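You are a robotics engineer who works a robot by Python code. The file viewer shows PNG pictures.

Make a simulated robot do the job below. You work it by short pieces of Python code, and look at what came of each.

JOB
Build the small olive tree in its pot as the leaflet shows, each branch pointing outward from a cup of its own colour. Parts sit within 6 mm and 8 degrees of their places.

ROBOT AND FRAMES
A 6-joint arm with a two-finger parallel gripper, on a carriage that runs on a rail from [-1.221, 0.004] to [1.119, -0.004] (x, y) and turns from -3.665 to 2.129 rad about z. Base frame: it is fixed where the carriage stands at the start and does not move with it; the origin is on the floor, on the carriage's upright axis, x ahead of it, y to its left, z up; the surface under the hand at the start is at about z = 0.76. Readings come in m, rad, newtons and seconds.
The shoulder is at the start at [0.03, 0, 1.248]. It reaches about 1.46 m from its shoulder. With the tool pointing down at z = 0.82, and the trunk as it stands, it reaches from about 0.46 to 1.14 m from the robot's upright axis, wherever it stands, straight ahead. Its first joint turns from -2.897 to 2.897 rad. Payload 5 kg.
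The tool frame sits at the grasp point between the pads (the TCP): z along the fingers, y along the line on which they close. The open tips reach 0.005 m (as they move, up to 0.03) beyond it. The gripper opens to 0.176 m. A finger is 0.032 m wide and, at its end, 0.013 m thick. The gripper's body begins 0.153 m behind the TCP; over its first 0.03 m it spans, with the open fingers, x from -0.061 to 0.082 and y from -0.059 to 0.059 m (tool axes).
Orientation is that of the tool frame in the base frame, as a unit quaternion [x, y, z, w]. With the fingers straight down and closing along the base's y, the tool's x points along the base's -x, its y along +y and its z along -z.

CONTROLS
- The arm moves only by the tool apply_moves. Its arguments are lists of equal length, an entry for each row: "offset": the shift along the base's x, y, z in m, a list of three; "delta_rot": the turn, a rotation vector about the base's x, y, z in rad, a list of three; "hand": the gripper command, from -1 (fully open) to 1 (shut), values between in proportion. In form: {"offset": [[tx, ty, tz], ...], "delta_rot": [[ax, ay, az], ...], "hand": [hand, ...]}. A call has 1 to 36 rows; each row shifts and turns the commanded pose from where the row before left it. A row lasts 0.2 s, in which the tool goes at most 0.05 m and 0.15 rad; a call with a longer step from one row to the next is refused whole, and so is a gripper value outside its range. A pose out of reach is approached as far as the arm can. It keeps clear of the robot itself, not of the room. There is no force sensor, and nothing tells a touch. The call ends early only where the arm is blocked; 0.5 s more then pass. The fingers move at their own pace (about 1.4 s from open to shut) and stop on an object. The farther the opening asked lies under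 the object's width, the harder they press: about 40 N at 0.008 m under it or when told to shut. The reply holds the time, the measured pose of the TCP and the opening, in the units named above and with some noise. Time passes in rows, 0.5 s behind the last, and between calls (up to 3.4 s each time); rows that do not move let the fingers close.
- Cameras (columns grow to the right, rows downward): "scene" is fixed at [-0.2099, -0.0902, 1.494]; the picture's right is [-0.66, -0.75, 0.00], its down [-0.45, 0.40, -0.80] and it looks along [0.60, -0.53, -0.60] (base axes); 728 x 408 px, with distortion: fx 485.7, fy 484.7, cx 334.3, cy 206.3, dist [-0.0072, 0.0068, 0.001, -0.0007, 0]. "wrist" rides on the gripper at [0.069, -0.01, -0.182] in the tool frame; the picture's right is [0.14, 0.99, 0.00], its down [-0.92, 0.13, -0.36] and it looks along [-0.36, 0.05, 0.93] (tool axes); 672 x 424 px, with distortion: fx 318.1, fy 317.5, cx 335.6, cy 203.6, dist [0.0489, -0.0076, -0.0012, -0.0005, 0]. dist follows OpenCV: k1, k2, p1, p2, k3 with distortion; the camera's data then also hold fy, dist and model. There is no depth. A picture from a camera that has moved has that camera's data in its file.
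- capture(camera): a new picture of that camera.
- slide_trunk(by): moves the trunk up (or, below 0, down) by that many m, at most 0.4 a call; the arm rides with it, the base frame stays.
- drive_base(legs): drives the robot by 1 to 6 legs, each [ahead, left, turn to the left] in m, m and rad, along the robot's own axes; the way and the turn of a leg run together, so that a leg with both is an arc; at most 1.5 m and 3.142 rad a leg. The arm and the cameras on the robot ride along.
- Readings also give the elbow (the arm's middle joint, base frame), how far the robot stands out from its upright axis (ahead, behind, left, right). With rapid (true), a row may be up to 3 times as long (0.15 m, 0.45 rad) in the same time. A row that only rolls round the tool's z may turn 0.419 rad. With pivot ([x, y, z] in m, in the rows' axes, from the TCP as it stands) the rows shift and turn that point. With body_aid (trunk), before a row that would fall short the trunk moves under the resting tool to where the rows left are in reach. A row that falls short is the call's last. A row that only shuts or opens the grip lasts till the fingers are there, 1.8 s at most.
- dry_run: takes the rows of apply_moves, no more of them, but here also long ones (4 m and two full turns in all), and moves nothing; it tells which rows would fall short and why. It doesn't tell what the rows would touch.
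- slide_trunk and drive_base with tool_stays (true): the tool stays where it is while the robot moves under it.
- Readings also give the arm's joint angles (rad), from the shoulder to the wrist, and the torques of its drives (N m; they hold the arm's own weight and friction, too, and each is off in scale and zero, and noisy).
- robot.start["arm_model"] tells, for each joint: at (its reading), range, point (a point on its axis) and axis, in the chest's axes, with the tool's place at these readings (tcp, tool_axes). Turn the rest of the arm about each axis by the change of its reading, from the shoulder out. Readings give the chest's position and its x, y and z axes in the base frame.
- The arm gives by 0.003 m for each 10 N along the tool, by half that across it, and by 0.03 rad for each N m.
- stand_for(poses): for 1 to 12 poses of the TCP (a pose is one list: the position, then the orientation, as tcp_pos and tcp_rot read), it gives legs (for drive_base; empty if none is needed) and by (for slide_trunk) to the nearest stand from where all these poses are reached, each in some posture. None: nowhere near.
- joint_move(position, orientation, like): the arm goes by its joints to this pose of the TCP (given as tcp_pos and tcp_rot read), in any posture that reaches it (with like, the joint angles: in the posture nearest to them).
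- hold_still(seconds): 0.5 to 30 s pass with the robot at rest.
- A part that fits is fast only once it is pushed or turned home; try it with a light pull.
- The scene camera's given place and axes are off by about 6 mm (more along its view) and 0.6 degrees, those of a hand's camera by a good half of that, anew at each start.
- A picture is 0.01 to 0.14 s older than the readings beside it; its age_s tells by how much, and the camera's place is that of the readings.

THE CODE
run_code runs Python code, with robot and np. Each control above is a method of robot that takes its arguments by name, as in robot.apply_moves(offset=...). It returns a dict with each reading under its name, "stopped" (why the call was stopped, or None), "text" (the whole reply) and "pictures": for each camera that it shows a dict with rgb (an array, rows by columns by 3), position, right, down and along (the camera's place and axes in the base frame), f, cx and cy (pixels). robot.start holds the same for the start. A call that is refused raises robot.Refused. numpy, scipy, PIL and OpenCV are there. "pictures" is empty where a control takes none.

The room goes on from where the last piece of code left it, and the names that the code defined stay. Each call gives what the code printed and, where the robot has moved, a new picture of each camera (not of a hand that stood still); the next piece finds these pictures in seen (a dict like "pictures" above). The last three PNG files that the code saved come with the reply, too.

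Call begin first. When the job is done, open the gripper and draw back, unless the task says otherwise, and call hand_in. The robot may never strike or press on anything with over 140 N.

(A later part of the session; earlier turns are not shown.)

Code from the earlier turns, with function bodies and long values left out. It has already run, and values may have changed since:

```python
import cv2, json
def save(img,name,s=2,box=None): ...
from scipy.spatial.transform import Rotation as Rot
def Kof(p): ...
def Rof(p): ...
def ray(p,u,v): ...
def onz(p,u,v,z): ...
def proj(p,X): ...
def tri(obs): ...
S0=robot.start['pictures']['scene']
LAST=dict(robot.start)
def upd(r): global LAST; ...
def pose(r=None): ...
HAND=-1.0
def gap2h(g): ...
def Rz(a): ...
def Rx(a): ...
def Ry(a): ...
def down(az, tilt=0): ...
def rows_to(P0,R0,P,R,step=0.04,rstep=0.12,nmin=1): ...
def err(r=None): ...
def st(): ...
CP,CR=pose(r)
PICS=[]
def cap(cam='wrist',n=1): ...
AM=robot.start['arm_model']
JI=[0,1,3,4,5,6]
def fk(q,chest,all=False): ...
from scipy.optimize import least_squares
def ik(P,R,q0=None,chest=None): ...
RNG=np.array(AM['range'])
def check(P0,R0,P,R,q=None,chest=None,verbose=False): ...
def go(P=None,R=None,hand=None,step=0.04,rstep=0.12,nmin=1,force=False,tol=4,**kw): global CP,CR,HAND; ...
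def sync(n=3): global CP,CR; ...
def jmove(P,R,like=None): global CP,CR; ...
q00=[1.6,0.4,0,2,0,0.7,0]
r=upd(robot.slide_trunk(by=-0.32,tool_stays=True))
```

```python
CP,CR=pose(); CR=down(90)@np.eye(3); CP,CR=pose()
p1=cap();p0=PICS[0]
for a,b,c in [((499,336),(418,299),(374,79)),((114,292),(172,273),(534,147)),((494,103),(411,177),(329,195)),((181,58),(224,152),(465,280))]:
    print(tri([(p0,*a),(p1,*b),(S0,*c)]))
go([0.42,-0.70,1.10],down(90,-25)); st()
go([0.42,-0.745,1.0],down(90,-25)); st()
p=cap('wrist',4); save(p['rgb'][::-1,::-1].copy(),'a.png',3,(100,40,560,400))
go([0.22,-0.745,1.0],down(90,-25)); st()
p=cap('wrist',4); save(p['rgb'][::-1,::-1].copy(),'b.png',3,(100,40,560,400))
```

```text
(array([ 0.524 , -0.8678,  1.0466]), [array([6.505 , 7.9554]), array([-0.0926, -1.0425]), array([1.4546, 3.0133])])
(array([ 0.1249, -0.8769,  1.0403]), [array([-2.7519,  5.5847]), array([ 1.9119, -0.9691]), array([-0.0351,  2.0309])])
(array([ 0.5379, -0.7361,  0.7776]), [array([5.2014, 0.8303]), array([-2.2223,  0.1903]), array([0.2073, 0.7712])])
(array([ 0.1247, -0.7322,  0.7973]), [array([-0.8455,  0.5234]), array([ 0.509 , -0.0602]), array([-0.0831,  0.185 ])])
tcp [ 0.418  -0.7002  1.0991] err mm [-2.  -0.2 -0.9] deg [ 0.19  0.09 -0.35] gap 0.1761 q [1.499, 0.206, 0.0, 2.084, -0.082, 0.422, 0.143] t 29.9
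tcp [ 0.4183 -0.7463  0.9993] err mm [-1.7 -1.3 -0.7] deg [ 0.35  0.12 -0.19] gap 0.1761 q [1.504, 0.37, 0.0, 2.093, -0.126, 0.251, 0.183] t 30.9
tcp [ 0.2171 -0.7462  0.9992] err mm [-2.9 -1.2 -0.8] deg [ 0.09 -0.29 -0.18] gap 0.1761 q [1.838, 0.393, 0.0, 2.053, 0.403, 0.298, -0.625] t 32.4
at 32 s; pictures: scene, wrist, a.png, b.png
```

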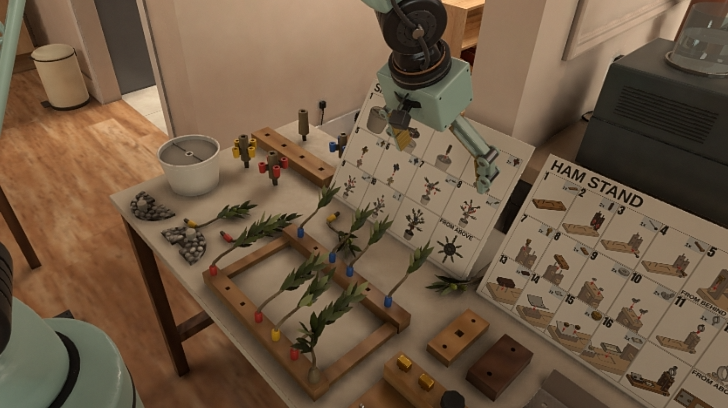

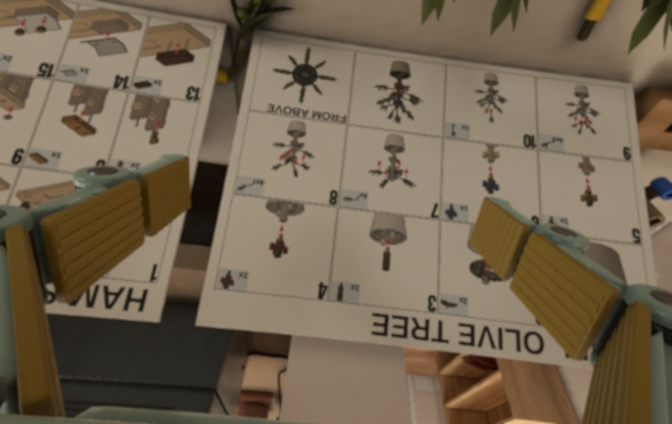

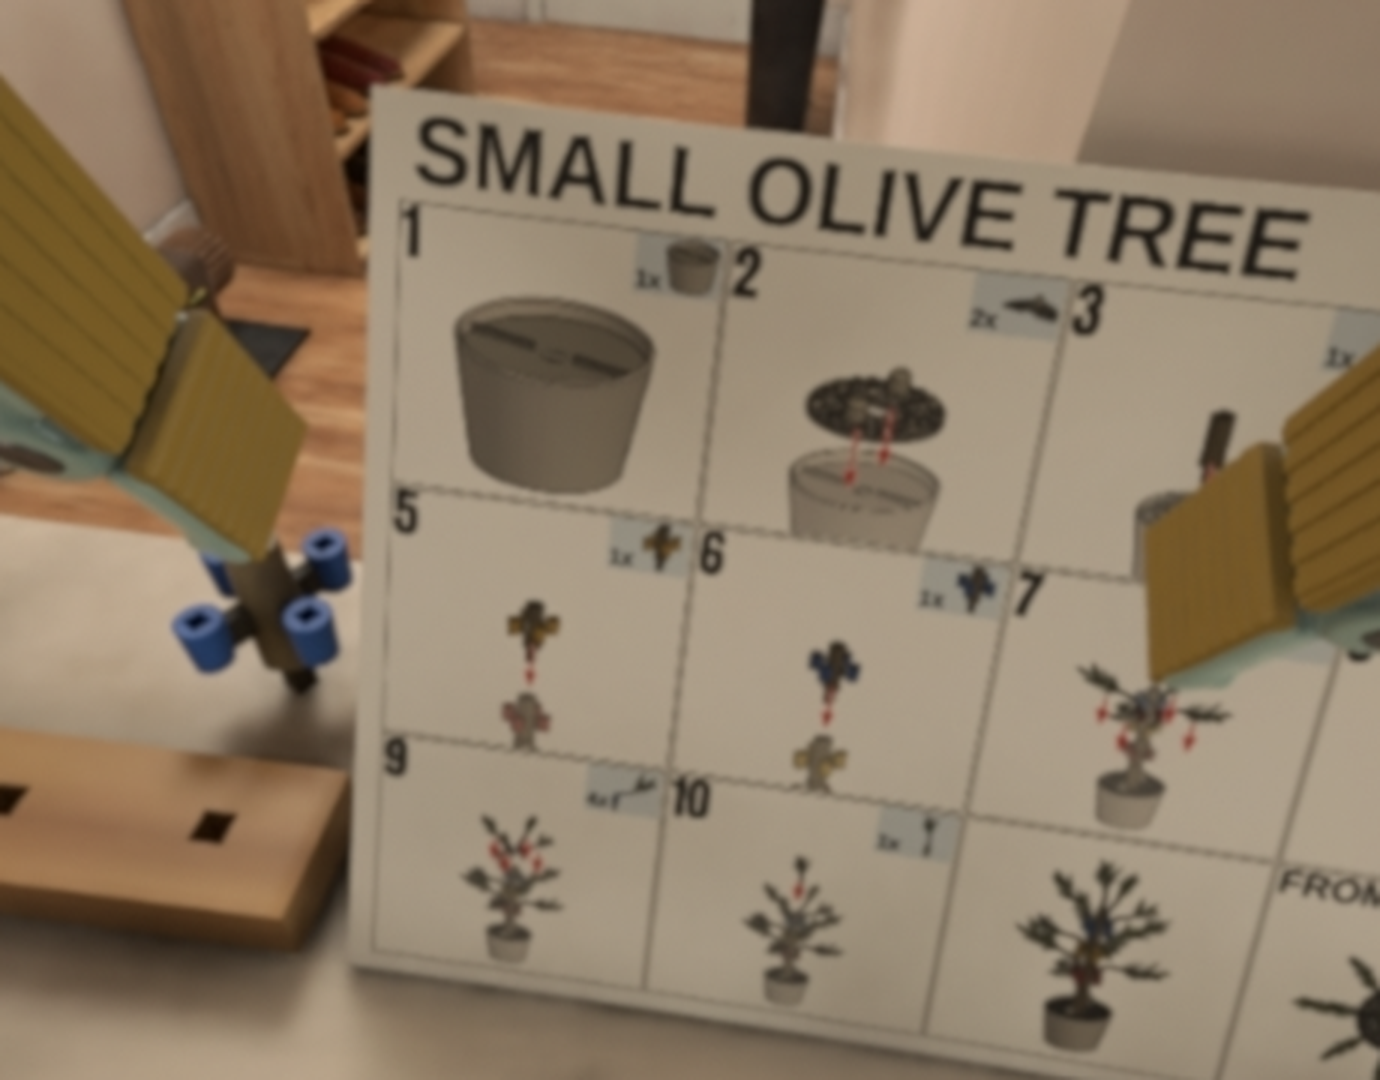

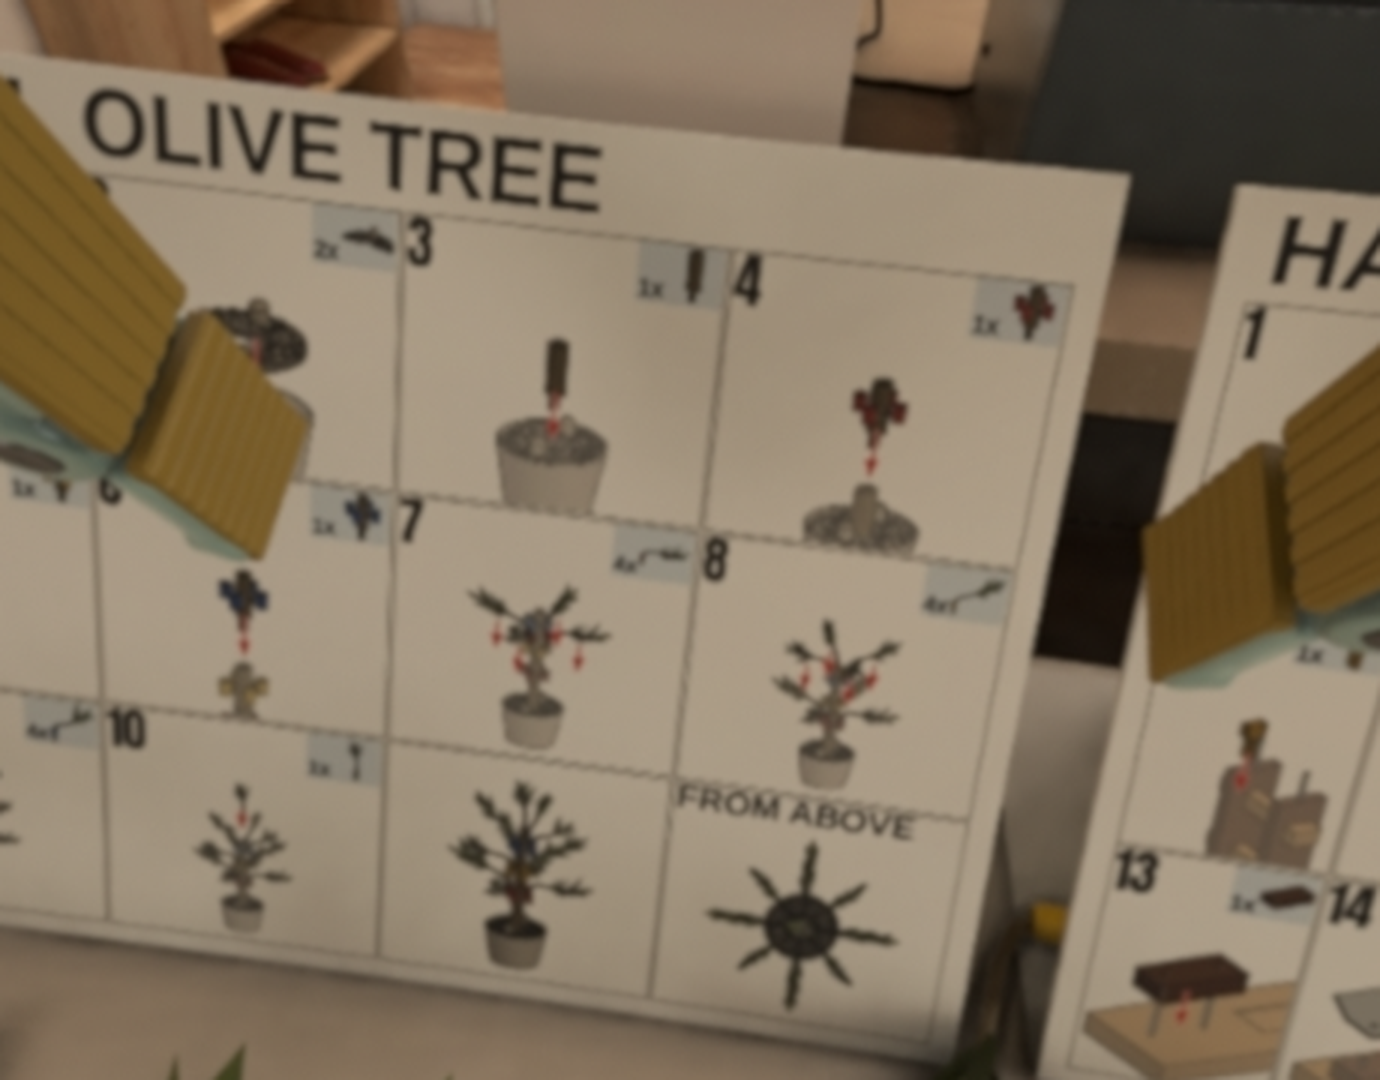

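```python
def shot(n=3):
    p=cap('wrist',n); p['tcp']=pose(); p['q']=LAST['joint angles']; return p
go([0.25,-0.68,1.10],down(90,-10))
go([0.66,-0.58,1.08],down(90,0))
CAL=[]
for P,az,t in [([0.70,-0.56,1.0],90,0),([0.70,-0.56,1.0],135,0),([0.70,-0.56,1.0],180,0),([0.70,-0.56,1.0],225,0),([0.70,-0.56,1.0],135,18),([0.70,-0.56,1.0],45,0),([0.70,-0.56,1.0],0,0),([0.70,-0.56,1.0],45,15)]:
    try:
        go(P,down(az,t)); upd(robot.hold_still(seconds=0.5)); st(); CAL.append(shot())
    except RuntimeError as e: print(az,t,e)
def sheet(ims,name,cols=2,s=1):
    h,w=ims[0].shape[:2]; rows=(len(ims)+cols-1)//cols
    o=np.zeros((rows*h,cols*w,3),np.uint8)
    for i,im in enumerate(ims): o[i//cols*h:i//cols*h+im.shape[0],i%cols*w:i%cols*w+im.shape[1]]=im
    save(o,name,s)
sheet([p['rgb'] for p in CAL[:4]],'a.png',2,1.3); sheet([p['rgb'] for p in CAL[4:]],'b.png',2,1.3)
```

```text
tcp [ 0.6977 -0.5604  0.9984] err mm [-2.3 -0.4 -1.6] deg [-0.08  0.08 -0.49] gap 0.1761 q [1.051, 0.38, 0.0, 1.99, -0.003, 0.771, 0.529] t 37.7
tcp [ 0.6981 -0.56    0.9991] err mm [-1.9  0.  -0.9] deg [-0.15 -0.06 -0.28] gap 0.1761 q [1.052, 0.379, 0.0, 1.991, -0.002, 0.771, -0.264] t 39.9
tcp [ 0.6978 -0.5606  0.9991] err mm [-2.2 -0.6 -0.9] deg [-0.   -0.11 -0.46] gap 0.1761 q [1.054, 0.379, 0.0, 1.99, 0.002, 0.771, -1.049] t 42.1
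tcp [ 0.6979 -0.5606  0.9991] err mm [-2.1 -0.6 -0.9] deg [ 0.04 -0.11 -0.23] gap 0.1761 q [1.054, 0.38, 0.0, 1.988, 0.002, 0.775, -1.838] t 44.3
tcp [ 0.6982 -0.5613  0.9997] err mm [-1.8 -1.3 -0.3] deg [-0.02  0.34 -0.35] gap 0.1761 q [1.016, 0.52, 0.0, 1.772, -0.08, 1.162, -0.182] t 48.0
tcp [ 0.6986 -0.5611  0.9996] err mm [-1.4 -1.1 -0.4] deg [ 0.    0.   -0.33] gap 0.1761 q [1.054, 0.38, 0.0, 1.986, 0.002, 0.775, 1.306] t 51.7
tcp [ 0.6993 -0.56    0.9988] err mm [-0.7  0.  -1.2] deg [ 0.11  0.   -0.23] gap 0.1761 q [1.054, 0.38, 0.0, 1.988, 0.002, 0.775, 2.089] t 54.0
tcp [ 0.6987 -0.5605  0.9996] err mm [-1.3 -0.5 -0.4] deg [ 0.22  0.18 -0.27] gap 0.1761 q [1.178, 0.426, 0.0, 1.934, 0.307, 0.911, 0.977] t 56.4
at 56 s; pictures: scene, wrist, a.png, b.png
```

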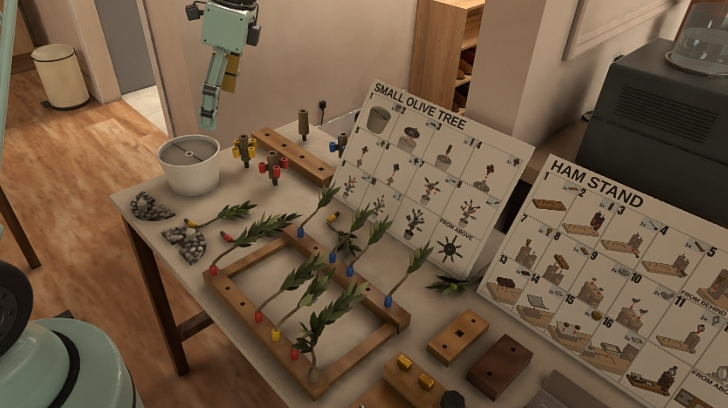

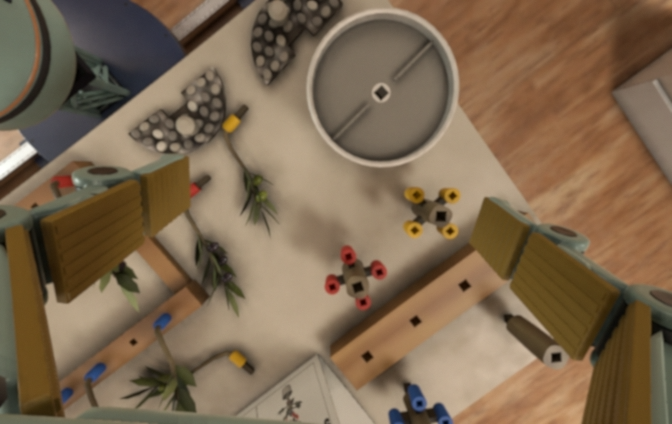

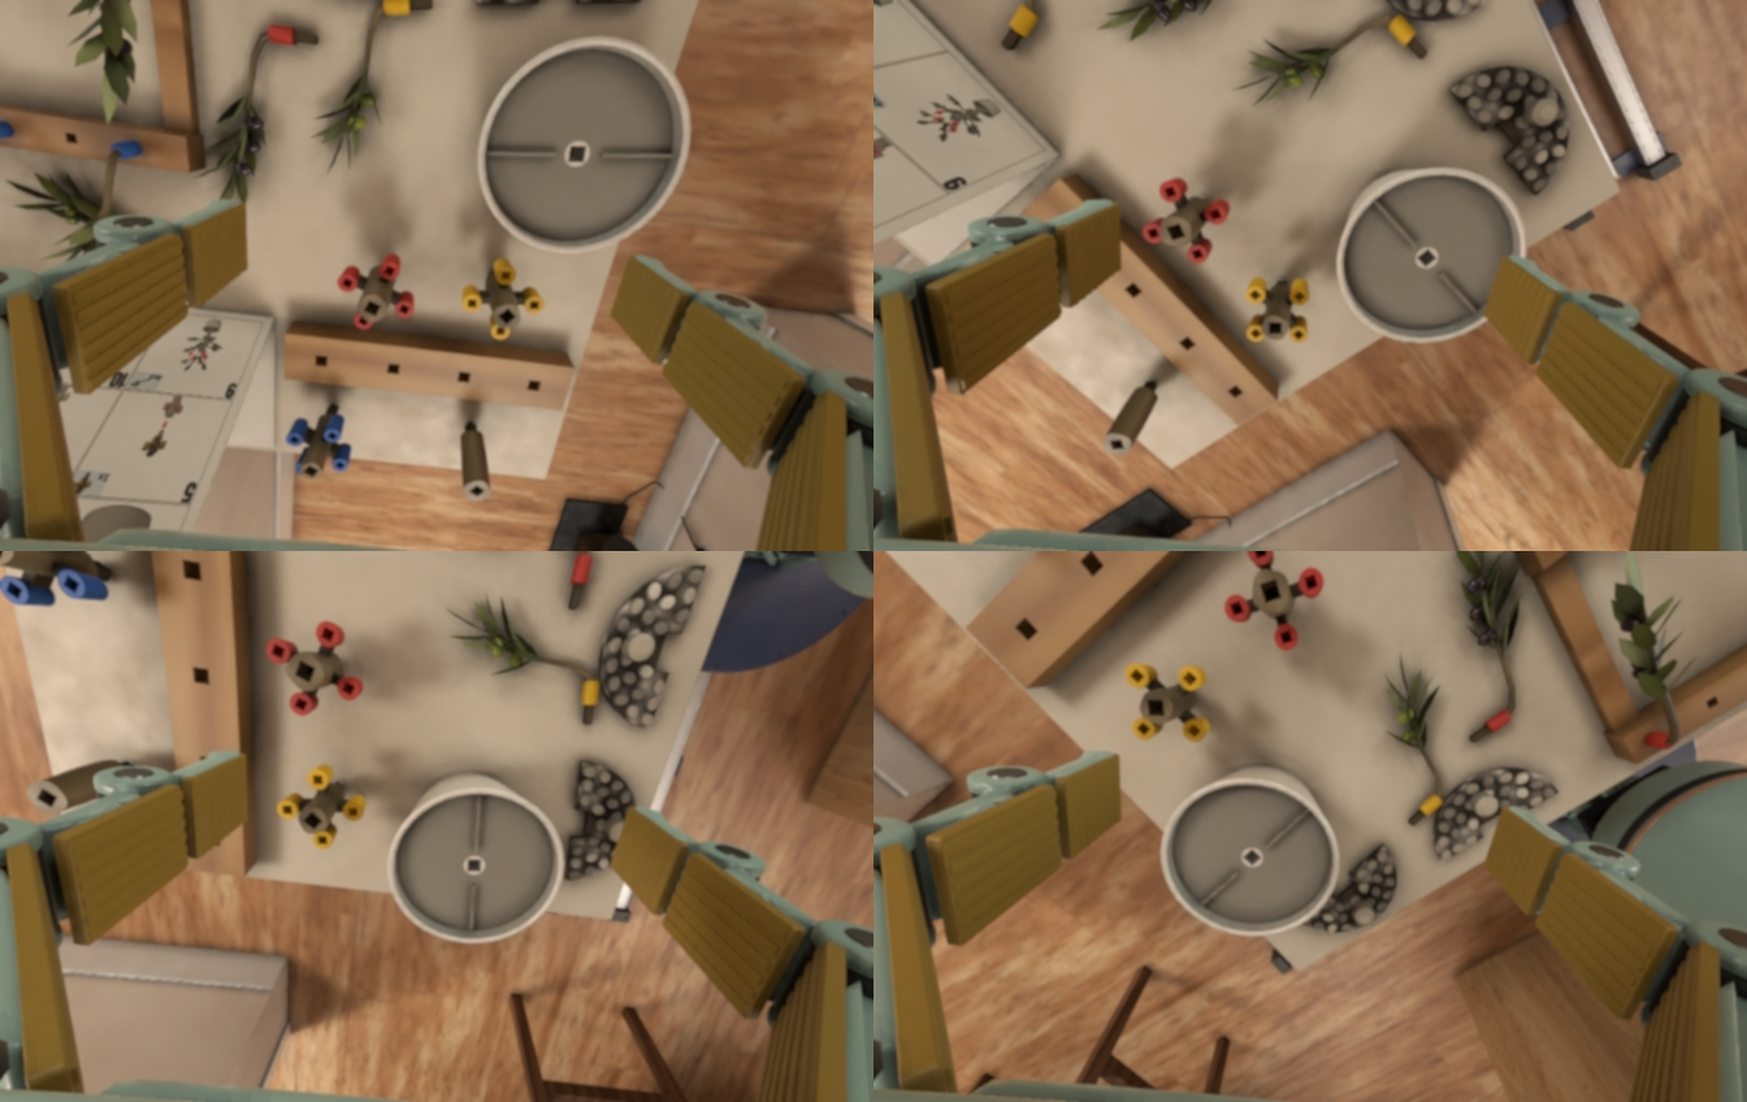

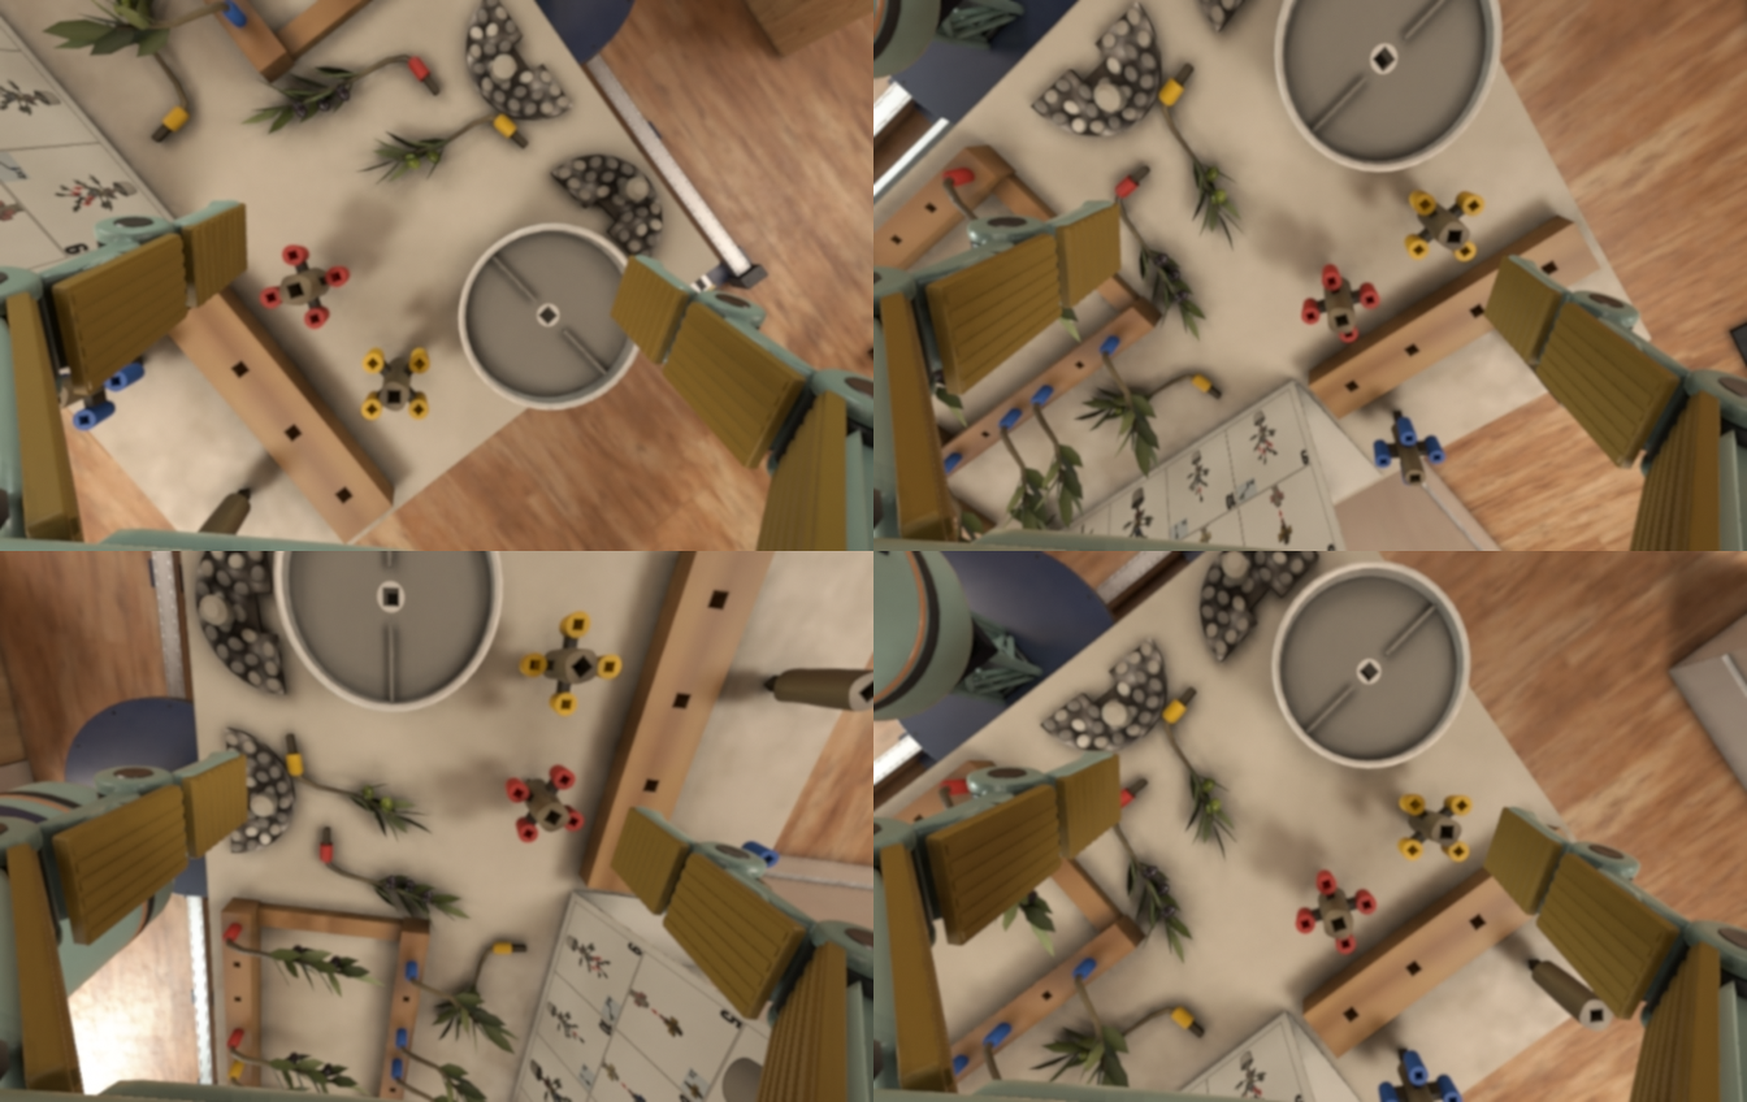

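```python
from scipy import ndimage as ndi
def blob(p,u,v,rad=7,ch=None,it=2):
    im=p['rgb'].astype(float)
    g=im.max(2) if ch is None else im[...,ch]
    S=4
    for k in range(it):
        if u<rad+1 or v<rad+1 or u>g.shape[1]-rad-2 or v>g.shape[0]-rad-2: return None
        xs=np.arange(-rad*S,rad*S+1)/S
        X,Y=np.meshgrid(u+xs,v+xs)
        w=ndi.map_coordinates(g,[Y,X],order=1)
        rr=np.hypot(X-u,Y-v)
        inner=np.where(rr<rad*0.6,w,1e9); i0=np.unravel_index(inner.argmin(),w.shape); lo=w[i0]
        ang=np.linspace(0,2*np.pi,24,endpoint=False); t=np.linspace(0,rad,rad*3)
        prof=ndi.map_coordinates(g,[Y[i0]+np.outer(np.sin(ang),t),X[i0]+np.outer(np.cos(ang),t)],order=1)
        hi=np.percentile(prof.max(1),20)
        if hi-lo<20: return None
        lab,n=ndi.label(w<lo+0.5*(hi-lo)); m=lab==lab[i0]
        if m[0].any() or m[-1].any() or m[:,0].any() or m[:,-1].any(): return None
        u,v=X[m].mean(),Y[m].mean()
    return u,v,m.sum()/S**2
# nominal mount
def mount_of(p):
    P,R=p['tcp']; return R.T@(np.array(p['position'])-P), R.T@Rof(p)
ms=[mount_of(p) for p in CAL]
for m in ms: print(m[0],Rot.from_matrix(m[1]@ms[0][1].T).as_rotvec()*57.3)
v0=dict(pot=(577,154),red=(373,308),yel=(507,316),b0=(321,360),b1=(393,369),b2=(464,377),plain=(477,490))
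v7=dict(pot=(380,92),red=(358,287),yel=(441,216),b0=(367,356),b1=(415,321),b2=(464,285),plain=(555,357))
F={}
for k in v0:
    F[k],e=tri([(CAL[0],v0[k][0]/1.3,v0[k][1]/1.3),(CAL[7],*v7[k])]); print(k,F[k],e)
F['b3']=2*F['b2']-F['b1']
for i,(u,v) in enumerate([(347,281),(390,272),(405,307),(363,322)]): F['r%d'%i]=onz(CAL[0],u/1.3,v/1.3,F['red'][2]-0.02)
for i,(u,v) in enumerate([(506,275),(471,302),(535,304),(500,333)]): F['y%d'%i]=onz(CAL[0],u/1.3,v/1.3,F['yel'][2]-0.02)
OBS=[];ims=[]
for j,p in enumerate(CAL):
    im=cv2.resize(p['rgb'],None,fx=2,fy=2,interpolation=cv2.INTER_CUBIC)
    for k,X in F.items():
        u,v=proj(p,X)[0]
        if not(0<u<672 and 0<v<424): continue
        b=blob(p,u,v,8)
        cv2.circle(im,(int(u*2+.5),int(v*2+.5)),2,(0,255,255),-1)
        if b: OBS.append((j,k,b[0],b[1])); cv2.circle(im,(int(b[0]*2+1),int(b[1]*2+1)),2,(255,255,255),-1)
    ims.append(im)
sheet(ims[:4],'a.png',2,0.7)
print(len(OBS))
```

```text
[ 0.0682 -0.0105 -0.1832] [-0.  0.  0.]
[ 0.0688 -0.0108 -0.1837] [-0.1456  0.2117 -0.0193]
[ 0.0691 -0.0107 -0.1822] [-0.1401  0.0855  0.0551]
[ 0.0693 -0.0106 -0.1827] [-0.1236  0.137  -0.0124]
[ 0.0688 -0.01   -0.1819] [-0.1034  0.2011 -0.0208]
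[ 0.0668 -0.0102 -0.1827] [ 0.037   0.1851 -0.1367]
[ 0.0668 -0.0084 -0.1831] [-0.158   0.0519  0.0993]
[ 0.067  -0.0088 -0.1836] [-0.1135  0.2061  0.0539]
pot [ 0.7978 -0.515   0.8553] [array([ 0.1973, -0.021 ]), array([-0.1333,  0.163 ])]
red [ 0.6535 -0.6684  0.8525] [array([ 0.2304, -0.0351]), array([-0.1663,  0.1776])]
yel [ 0.7733 -0.6605  0.8524] [array([ 0.3703, -0.0433]), array([-0.2814,  0.3085])]
b0 [ 0.5939 -0.7779  0.7845] [array([ 0.5323, -0.127 ]), array([-0.3449,  0.472 ])]
b1 [ 0.6754 -0.7751  0.7907] [array([ 0.3882, -0.0827]), array([-0.2753,  0.3431])]
b2 [ 0.7557 -0.7741  0.7923] [array([ 0.2844, -0.0474]), array([-0.232 ,  0.2464])]
plain [ 0.7801 -0.8683  0.8551] [array([ 0.0586, -0.0284]), array([-0.0926,  0.0531])]
112
at 56 s; pictures: a.png
```

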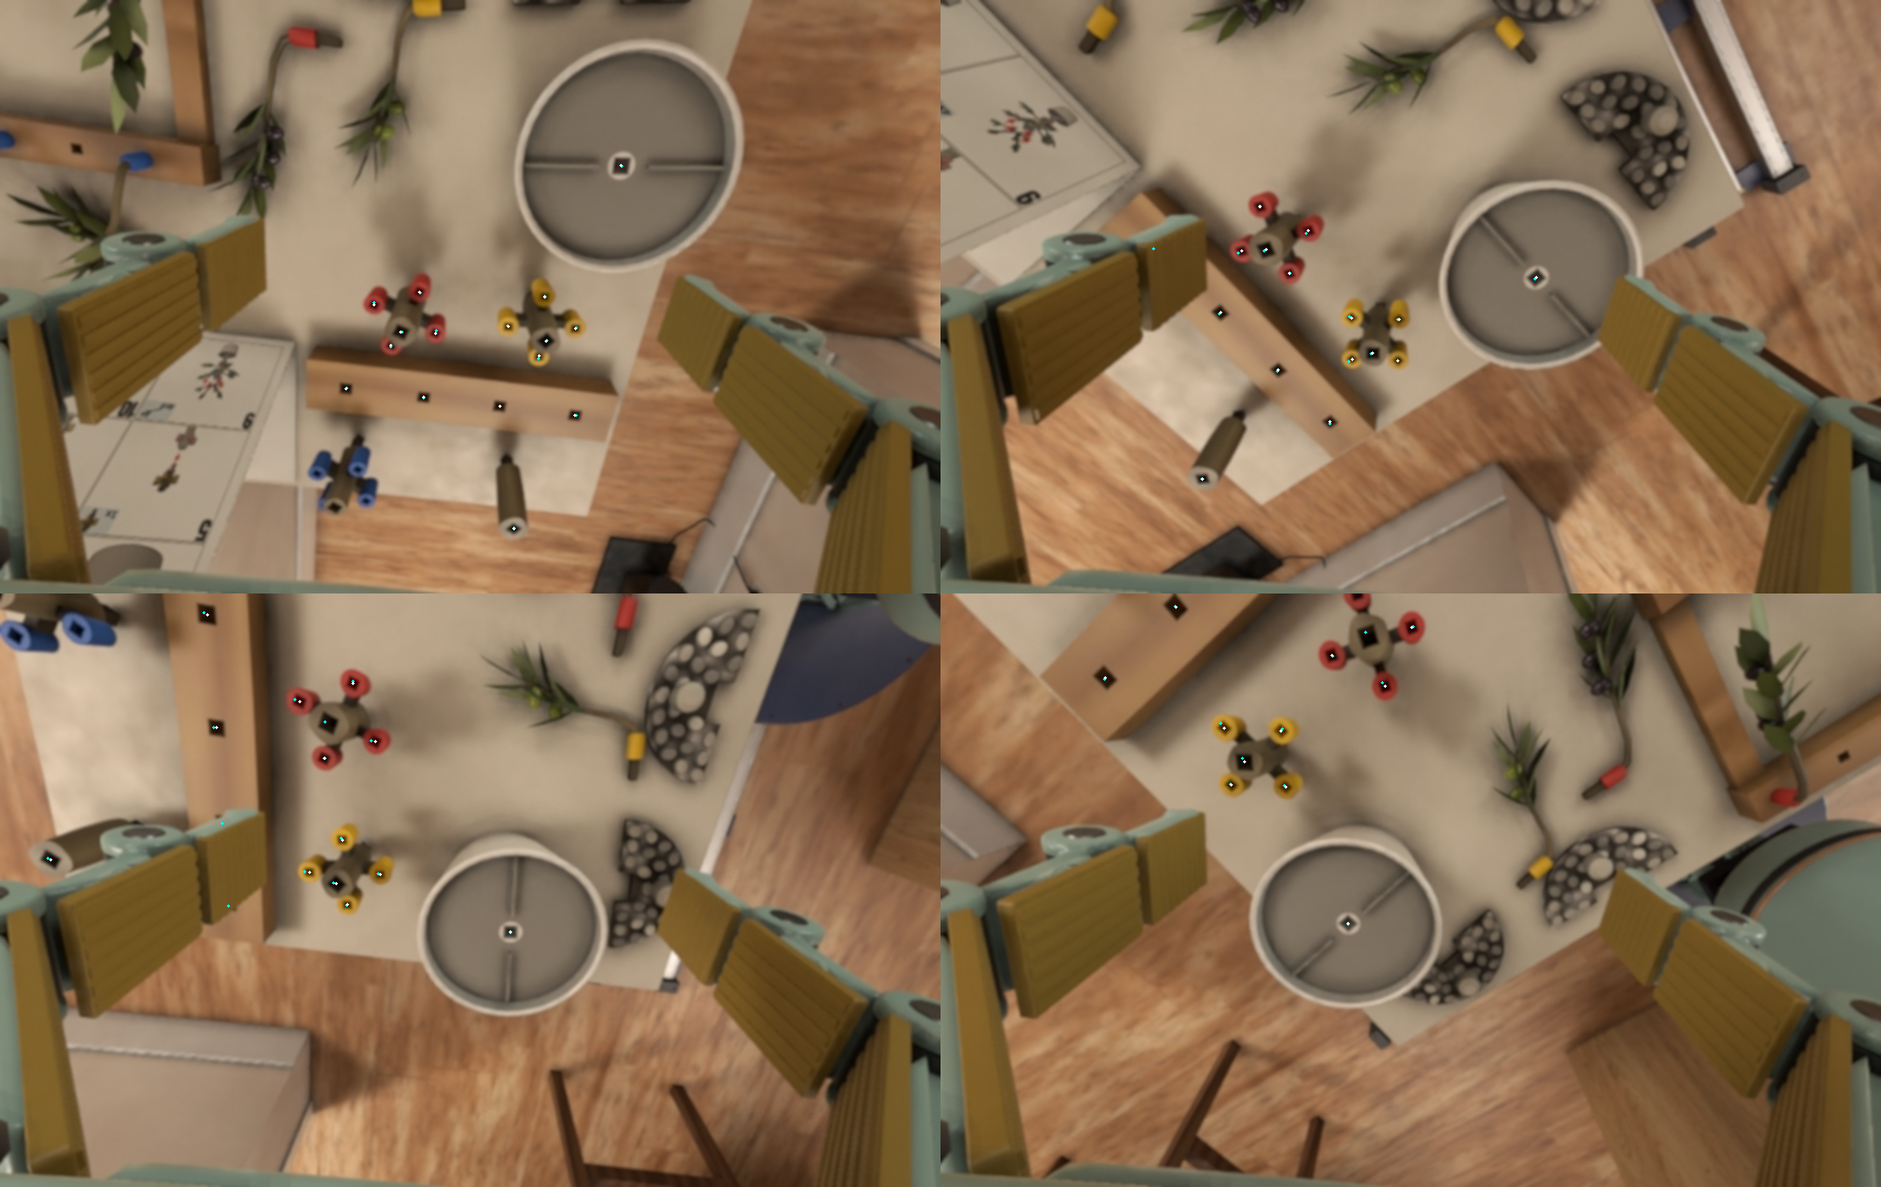

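```python
MP0=np.mean([m[0] for m in ms],0); MR0=Rot.from_matrix([m[1] for m in ms]).mean().as_matrix()
print(MP0,MR0)
def setpose(p,pos,R):
    q=dict(p);q['position']=pos;q['right'],q['down'],q['along']=R.T;return q
def toolpose(p,src):
    if src=='pic':
        R=Rof(p)@MR0.T; return np.array(p['position'])-R@MP0,R
    if src=='tcp': return p['tcp']
    if src=='cmd': return p['CP'],p['CR']
def BA(CAL,OBS,F,src,free=False,intr=False):
    keys=list(F);n=len(keys)
    def cams(x):
        out=[]
        for j,p in enumerate(CAL):
            P,R=toolpose(p,src)
            if free:
                d=x[9+3*n+6*j:15+3*n+6*j];P=P+d[:3];R=Rot.from_rotvec(d[3:]).as_matrix()@R
            c=setpose(p,P+R@(MP0+x[:3]),R@MR0@Rot.from_rotvec(x[3:6]).as_matrix())
            if intr: c['f']=p['f']*(1+x[6]);c['fy']=p['fy']*(1+x[6]);c['cx']=p['cx']+x[7]*300;c['cy']=p['cy']+x[8]*300
            out.append(c)
        return out
    def f(x):
        cs=cams(x);X=x[9:9+3*n].reshape(-1,3)
        pr=[proj(c,X) for c in cs]
        r=np.array([pr[j][keys.index(k)]-[u,v] for j,k,u,v in OBS]).ravel()
        pri=np.r_[x[:3]/0.004,x[3:6]/0.007,x[6:9]/0.01]*0.2
        if free: pri=np.r_[pri,(x[9+3*n:].reshape(-1,6)/np.array([.0005]*3+[.0015]*3)).ravel()*0.2]
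        return np.r_[r,pri]
    x0=np.r_[np.zeros(9),np.array([F[k] for k in keys]).ravel(),np.zeros(6*len(CAL) if free else 0)]
    s=least_squares(f,x0,loss='soft_l1',f_scale=0.4,x_scale=0.001)
    r=s.fun[:2*len(OBS)]
    print(src,free,'rms',np.sqrt(np.mean(r**2)).round(3),'med',np.median(np.abs(r)).round(3),'dp',(s.x[:3]*1000).round(2),'dr',np.degrees(s.x[3:6]).round(3),s.x[6:9])
    if free: print(s.x[9+3*n:].reshape(-1,6)*np.array([1000]*3+[57.3]*3))
    return s.x,dict(zip(keys,s.x[9:9+3*n].reshape(-1,3)))
for src in ['pic','tcp','cmd']: x,G=BA(CAL,OBS,F,src)
x,G=BA(CAL,OBS,F,'pic',True,True)
x,G=BA(CAL,OBS,F,'pic',True)
for k in G: print(k,G[k])
```

```text
[ 0.0681 -0.01   -0.1829] [[ 0.1391 -0.9232 -0.3582]
 [ 0.9903  0.1297  0.0501]
 [ 0.0002 -0.3617  0.9323]]
pic False rms 0.347 med 0.198 dp [ 17.65  -1.25 -43.81] dr [-0.124 -0.347  0.91 ] [-0.  0.  0.]
tcp False rms 0.321 med 0.161 dp [ 23.38  -3.16 -61.73] dr [ 0.099  0.025 -0.111] [-0.  0.  0.]
cmd False rms 0.38 med 0.229 dp [2.74 0.41 1.  ] dr [-0.177 -0.268  0.71 ] [-0.  0. -0.]
pic True rms 0.117 med 0.042 dp [ 1.18 -0.41  0.78] dr [-0.19  -0.172  0.14 ] [ 0.0074 -0.0027  0.0005]
[[ 0.5889 -0.0601 -0.7183  0.0339 -0.0293  0.0145]
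 [ 0.4764 -0.6282 -0.8111 -0.0842 -0.0087  0.0133]
 [-0.1234 -0.0159  0.0735 -0.0212  0.0129  0.0778]
 [-0.4336  0.3746  0.0224  0.0481  0.055   0.0253]
 [-0.5102 -0.3412  0.4029 -0.0236 -0.0073 -0.0237]
 [ 0.8383  0.1288  0.4571 -0.0076 -0.0355 -0.1977]
 [-0.0103  0.094   0.2496  0.0433 -0.0201  0.074 ]
 [-0.74    0.3842  0.0864  0.0067  0.0355 -0.0392]]
pic True rms 0.119 med 0.046 dp [1.   0.29 0.75] dr [-0.118 -0.135  0.123] [ 0.  0. -0.]
[[ 0.5834 -0.1551 -0.9295  0.0439 -0.0431  0.0349]
 [ 0.4663 -0.6779 -0.8441 -0.0507 -0.0156  0.0381]
 [-0.1734  0.0588  0.1683 -0.0327  0.0212  0.0748]
 [-0.44    0.3749  0.0933  0.0242  0.0579  0.0103]
 [-0.5452 -0.3205  0.4066 -0.0337 -0.0266 -0.0277]
 [ 0.869   0.1156  0.3789 -0.0107 -0.0252 -0.2011]
 [ 0.0656  0.1685  0.3908  0.0549 -0.0092  0.0497]
 [-0.7414  0.3482 -0.0281  0.0064  0.0436 -0.041 ]]
pot [ 0.798  -0.5151  0.8519]
red [ 0.6529 -0.6647  0.8573]
yel [ 0.7713 -0.6579  0.8564]
b0 [ 0.5949 -0.7716  0.7926]
b1 [ 0.6745 -0.7737  0.7903]
b2 [ 0.7547 -0.7743  0.7906]
plain [ 0.7784 -0.8652  0.8573]
b3 [ 0.8348 -0.7748  0.7908]
r0 [ 0.6259 -0.6547  0.8334]
r1 [ 0.6627 -0.6377  0.8335]
r2 [ 0.6801 -0.6747  0.8335]
r3 [ 0.6429 -0.6918  0.8337]
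y0 [ 0.7683 -0.6286  0.8332]
y1 [ 0.7424 -0.6602  0.8332]
y2 [ 0.8001 -0.6545  0.8331]
y3 [ 0.7742 -0.6864  0.8326]
at 56 s; pictures: none, as the robot has not moved
```

```python
N0=len(CAL)
for P,az,t in [([0.76,-0.52,0.95],90,20),([0.74,-0.40,0.93],90,20),([0.74,-0.42,0.93],170,20),([0.66,-0.60,0.95],180,25),([0.72,-0.70,0.95],180,0),([0.72,-0.78,0.95],120,10),([0.72,-0.70,1.10],90,20),([0.72,-0.60,1.0],90,-22),([0.66,-0.60,0.98],170,-22),([0.72,-0.62,0.96],20,20),([0.72,-0.62,0.96],90,38)]:
    try:
        go(P,down(az,t)); upd(robot.hold_still(seconds=0.5)); st(); CAL.append(shot())
    except RuntimeError as e: print(az,t,e)
sheet([p['rgb'] for p in CAL[N0:N0+4]],'a.png',2,1.3); sheet([p['rgb'] for p in CAL[N0+4:N0+8]],'b.png',2,1.3); sheet([p['rgb'] for p in CAL[N0+8:]],'c.png',2,1.3)
```

```text
tcp [ 0.758  -0.5212  0.9498] err mm [-2.  -1.2 -0.2] deg [ 0.2   0.08 -0.48] gap 0.1761 q [1.033, 0.564, 0.0, 1.829, 0.204, 1.063, 0.415] t 58.7
tcp [ 0.7385 -0.4012  0.93  ] err mm [-1.5 -1.2  0. ] deg [ 0.28  0.14 -0.31] gap 0.1761 q [0.963, 0.466, 0.0, 2.098, 0.258, 0.888, 0.419] t 60.4
tcp [ 0.739  -0.4209  0.9283] err mm [-1.  -0.9 -1.7] deg [-0.17  0.02 -0.22] gap 0.1761 q [0.75, 0.482, 0.0, 2.061, -0.239, 0.908, -0.394] t 63.7
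tcp [ 0.6586 -0.5997  0.9495] err mm [-1.4  0.3 -0.5] deg [-0.19  0.18 -0.31] gap 0.1761 q [0.958, 0.567, 0.0, 1.854, -0.422, 1.025, -0.679] t 65.7
tcp [ 0.7196 -0.7011  0.9497] err mm [-0.4 -1.1 -0.3] deg [-0.23  0.46 -0.23] gap 0.1761 q [1.115, 0.59, 0.0, 1.717, -0.009, 0.834, -1.108] t 67.5
tcp [ 0.7188 -0.781   0.9489] err mm [-1.2 -1.  -1.1] deg [ 0.06  0.05 -0.29] gap 0.1761 q [1.154, 0.768, 0.0, 1.354, -0.019, 1.194, -0.094] t 70.2
tcp [ 0.7174 -0.7017  1.0996] err mm [-2.6 -1.7 -0.4] deg [-0.05  0.28 -0.2 ] gap 0.1761 q [1.175, 0.648, 0.0, 1.295, 0.127, 1.525, 0.372] t 72.1
tcp [ 0.7176 -0.6011  1.0012] err mm [-2.4 -1.1  1.2] deg [ 0.06  0.02 -0.33] gap 0.1761 q [0.949, 0.335, 0.0, 2.133, -0.569, 0.421, 1.119] t 74.4
tcp [ 0.6577 -0.6002  0.98  ] err mm [-2.3 -0.2  0. ] deg [-0.03  0.35 -0.53] gap 0.1761 q [1.306, 0.375, 0.0, 2.124, 0.661, 0.572, -1.676] t 77.8
tcp [ 0.7178 -0.623   0.9591] err mm [-2.2 -3.  -0.9] deg [ 0.34  0.06 -0.06] gap 0.1761 q [1.234, 0.51, 0.0, 1.911, 0.501, 0.796, 1.194] t 83.4
tcp [ 0.7187 -0.6221  0.9578] err mm [-1.3 -2.1 -2.2] deg [-0.03  0.08 -0.23] gap 0.1761 q [1.18, 0.791, 0.0, 1.443, 0.236, 1.534, 0.305] t 86.5
at 86 s; pictures: scene, wrist, a.png, b.png, c.png
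```

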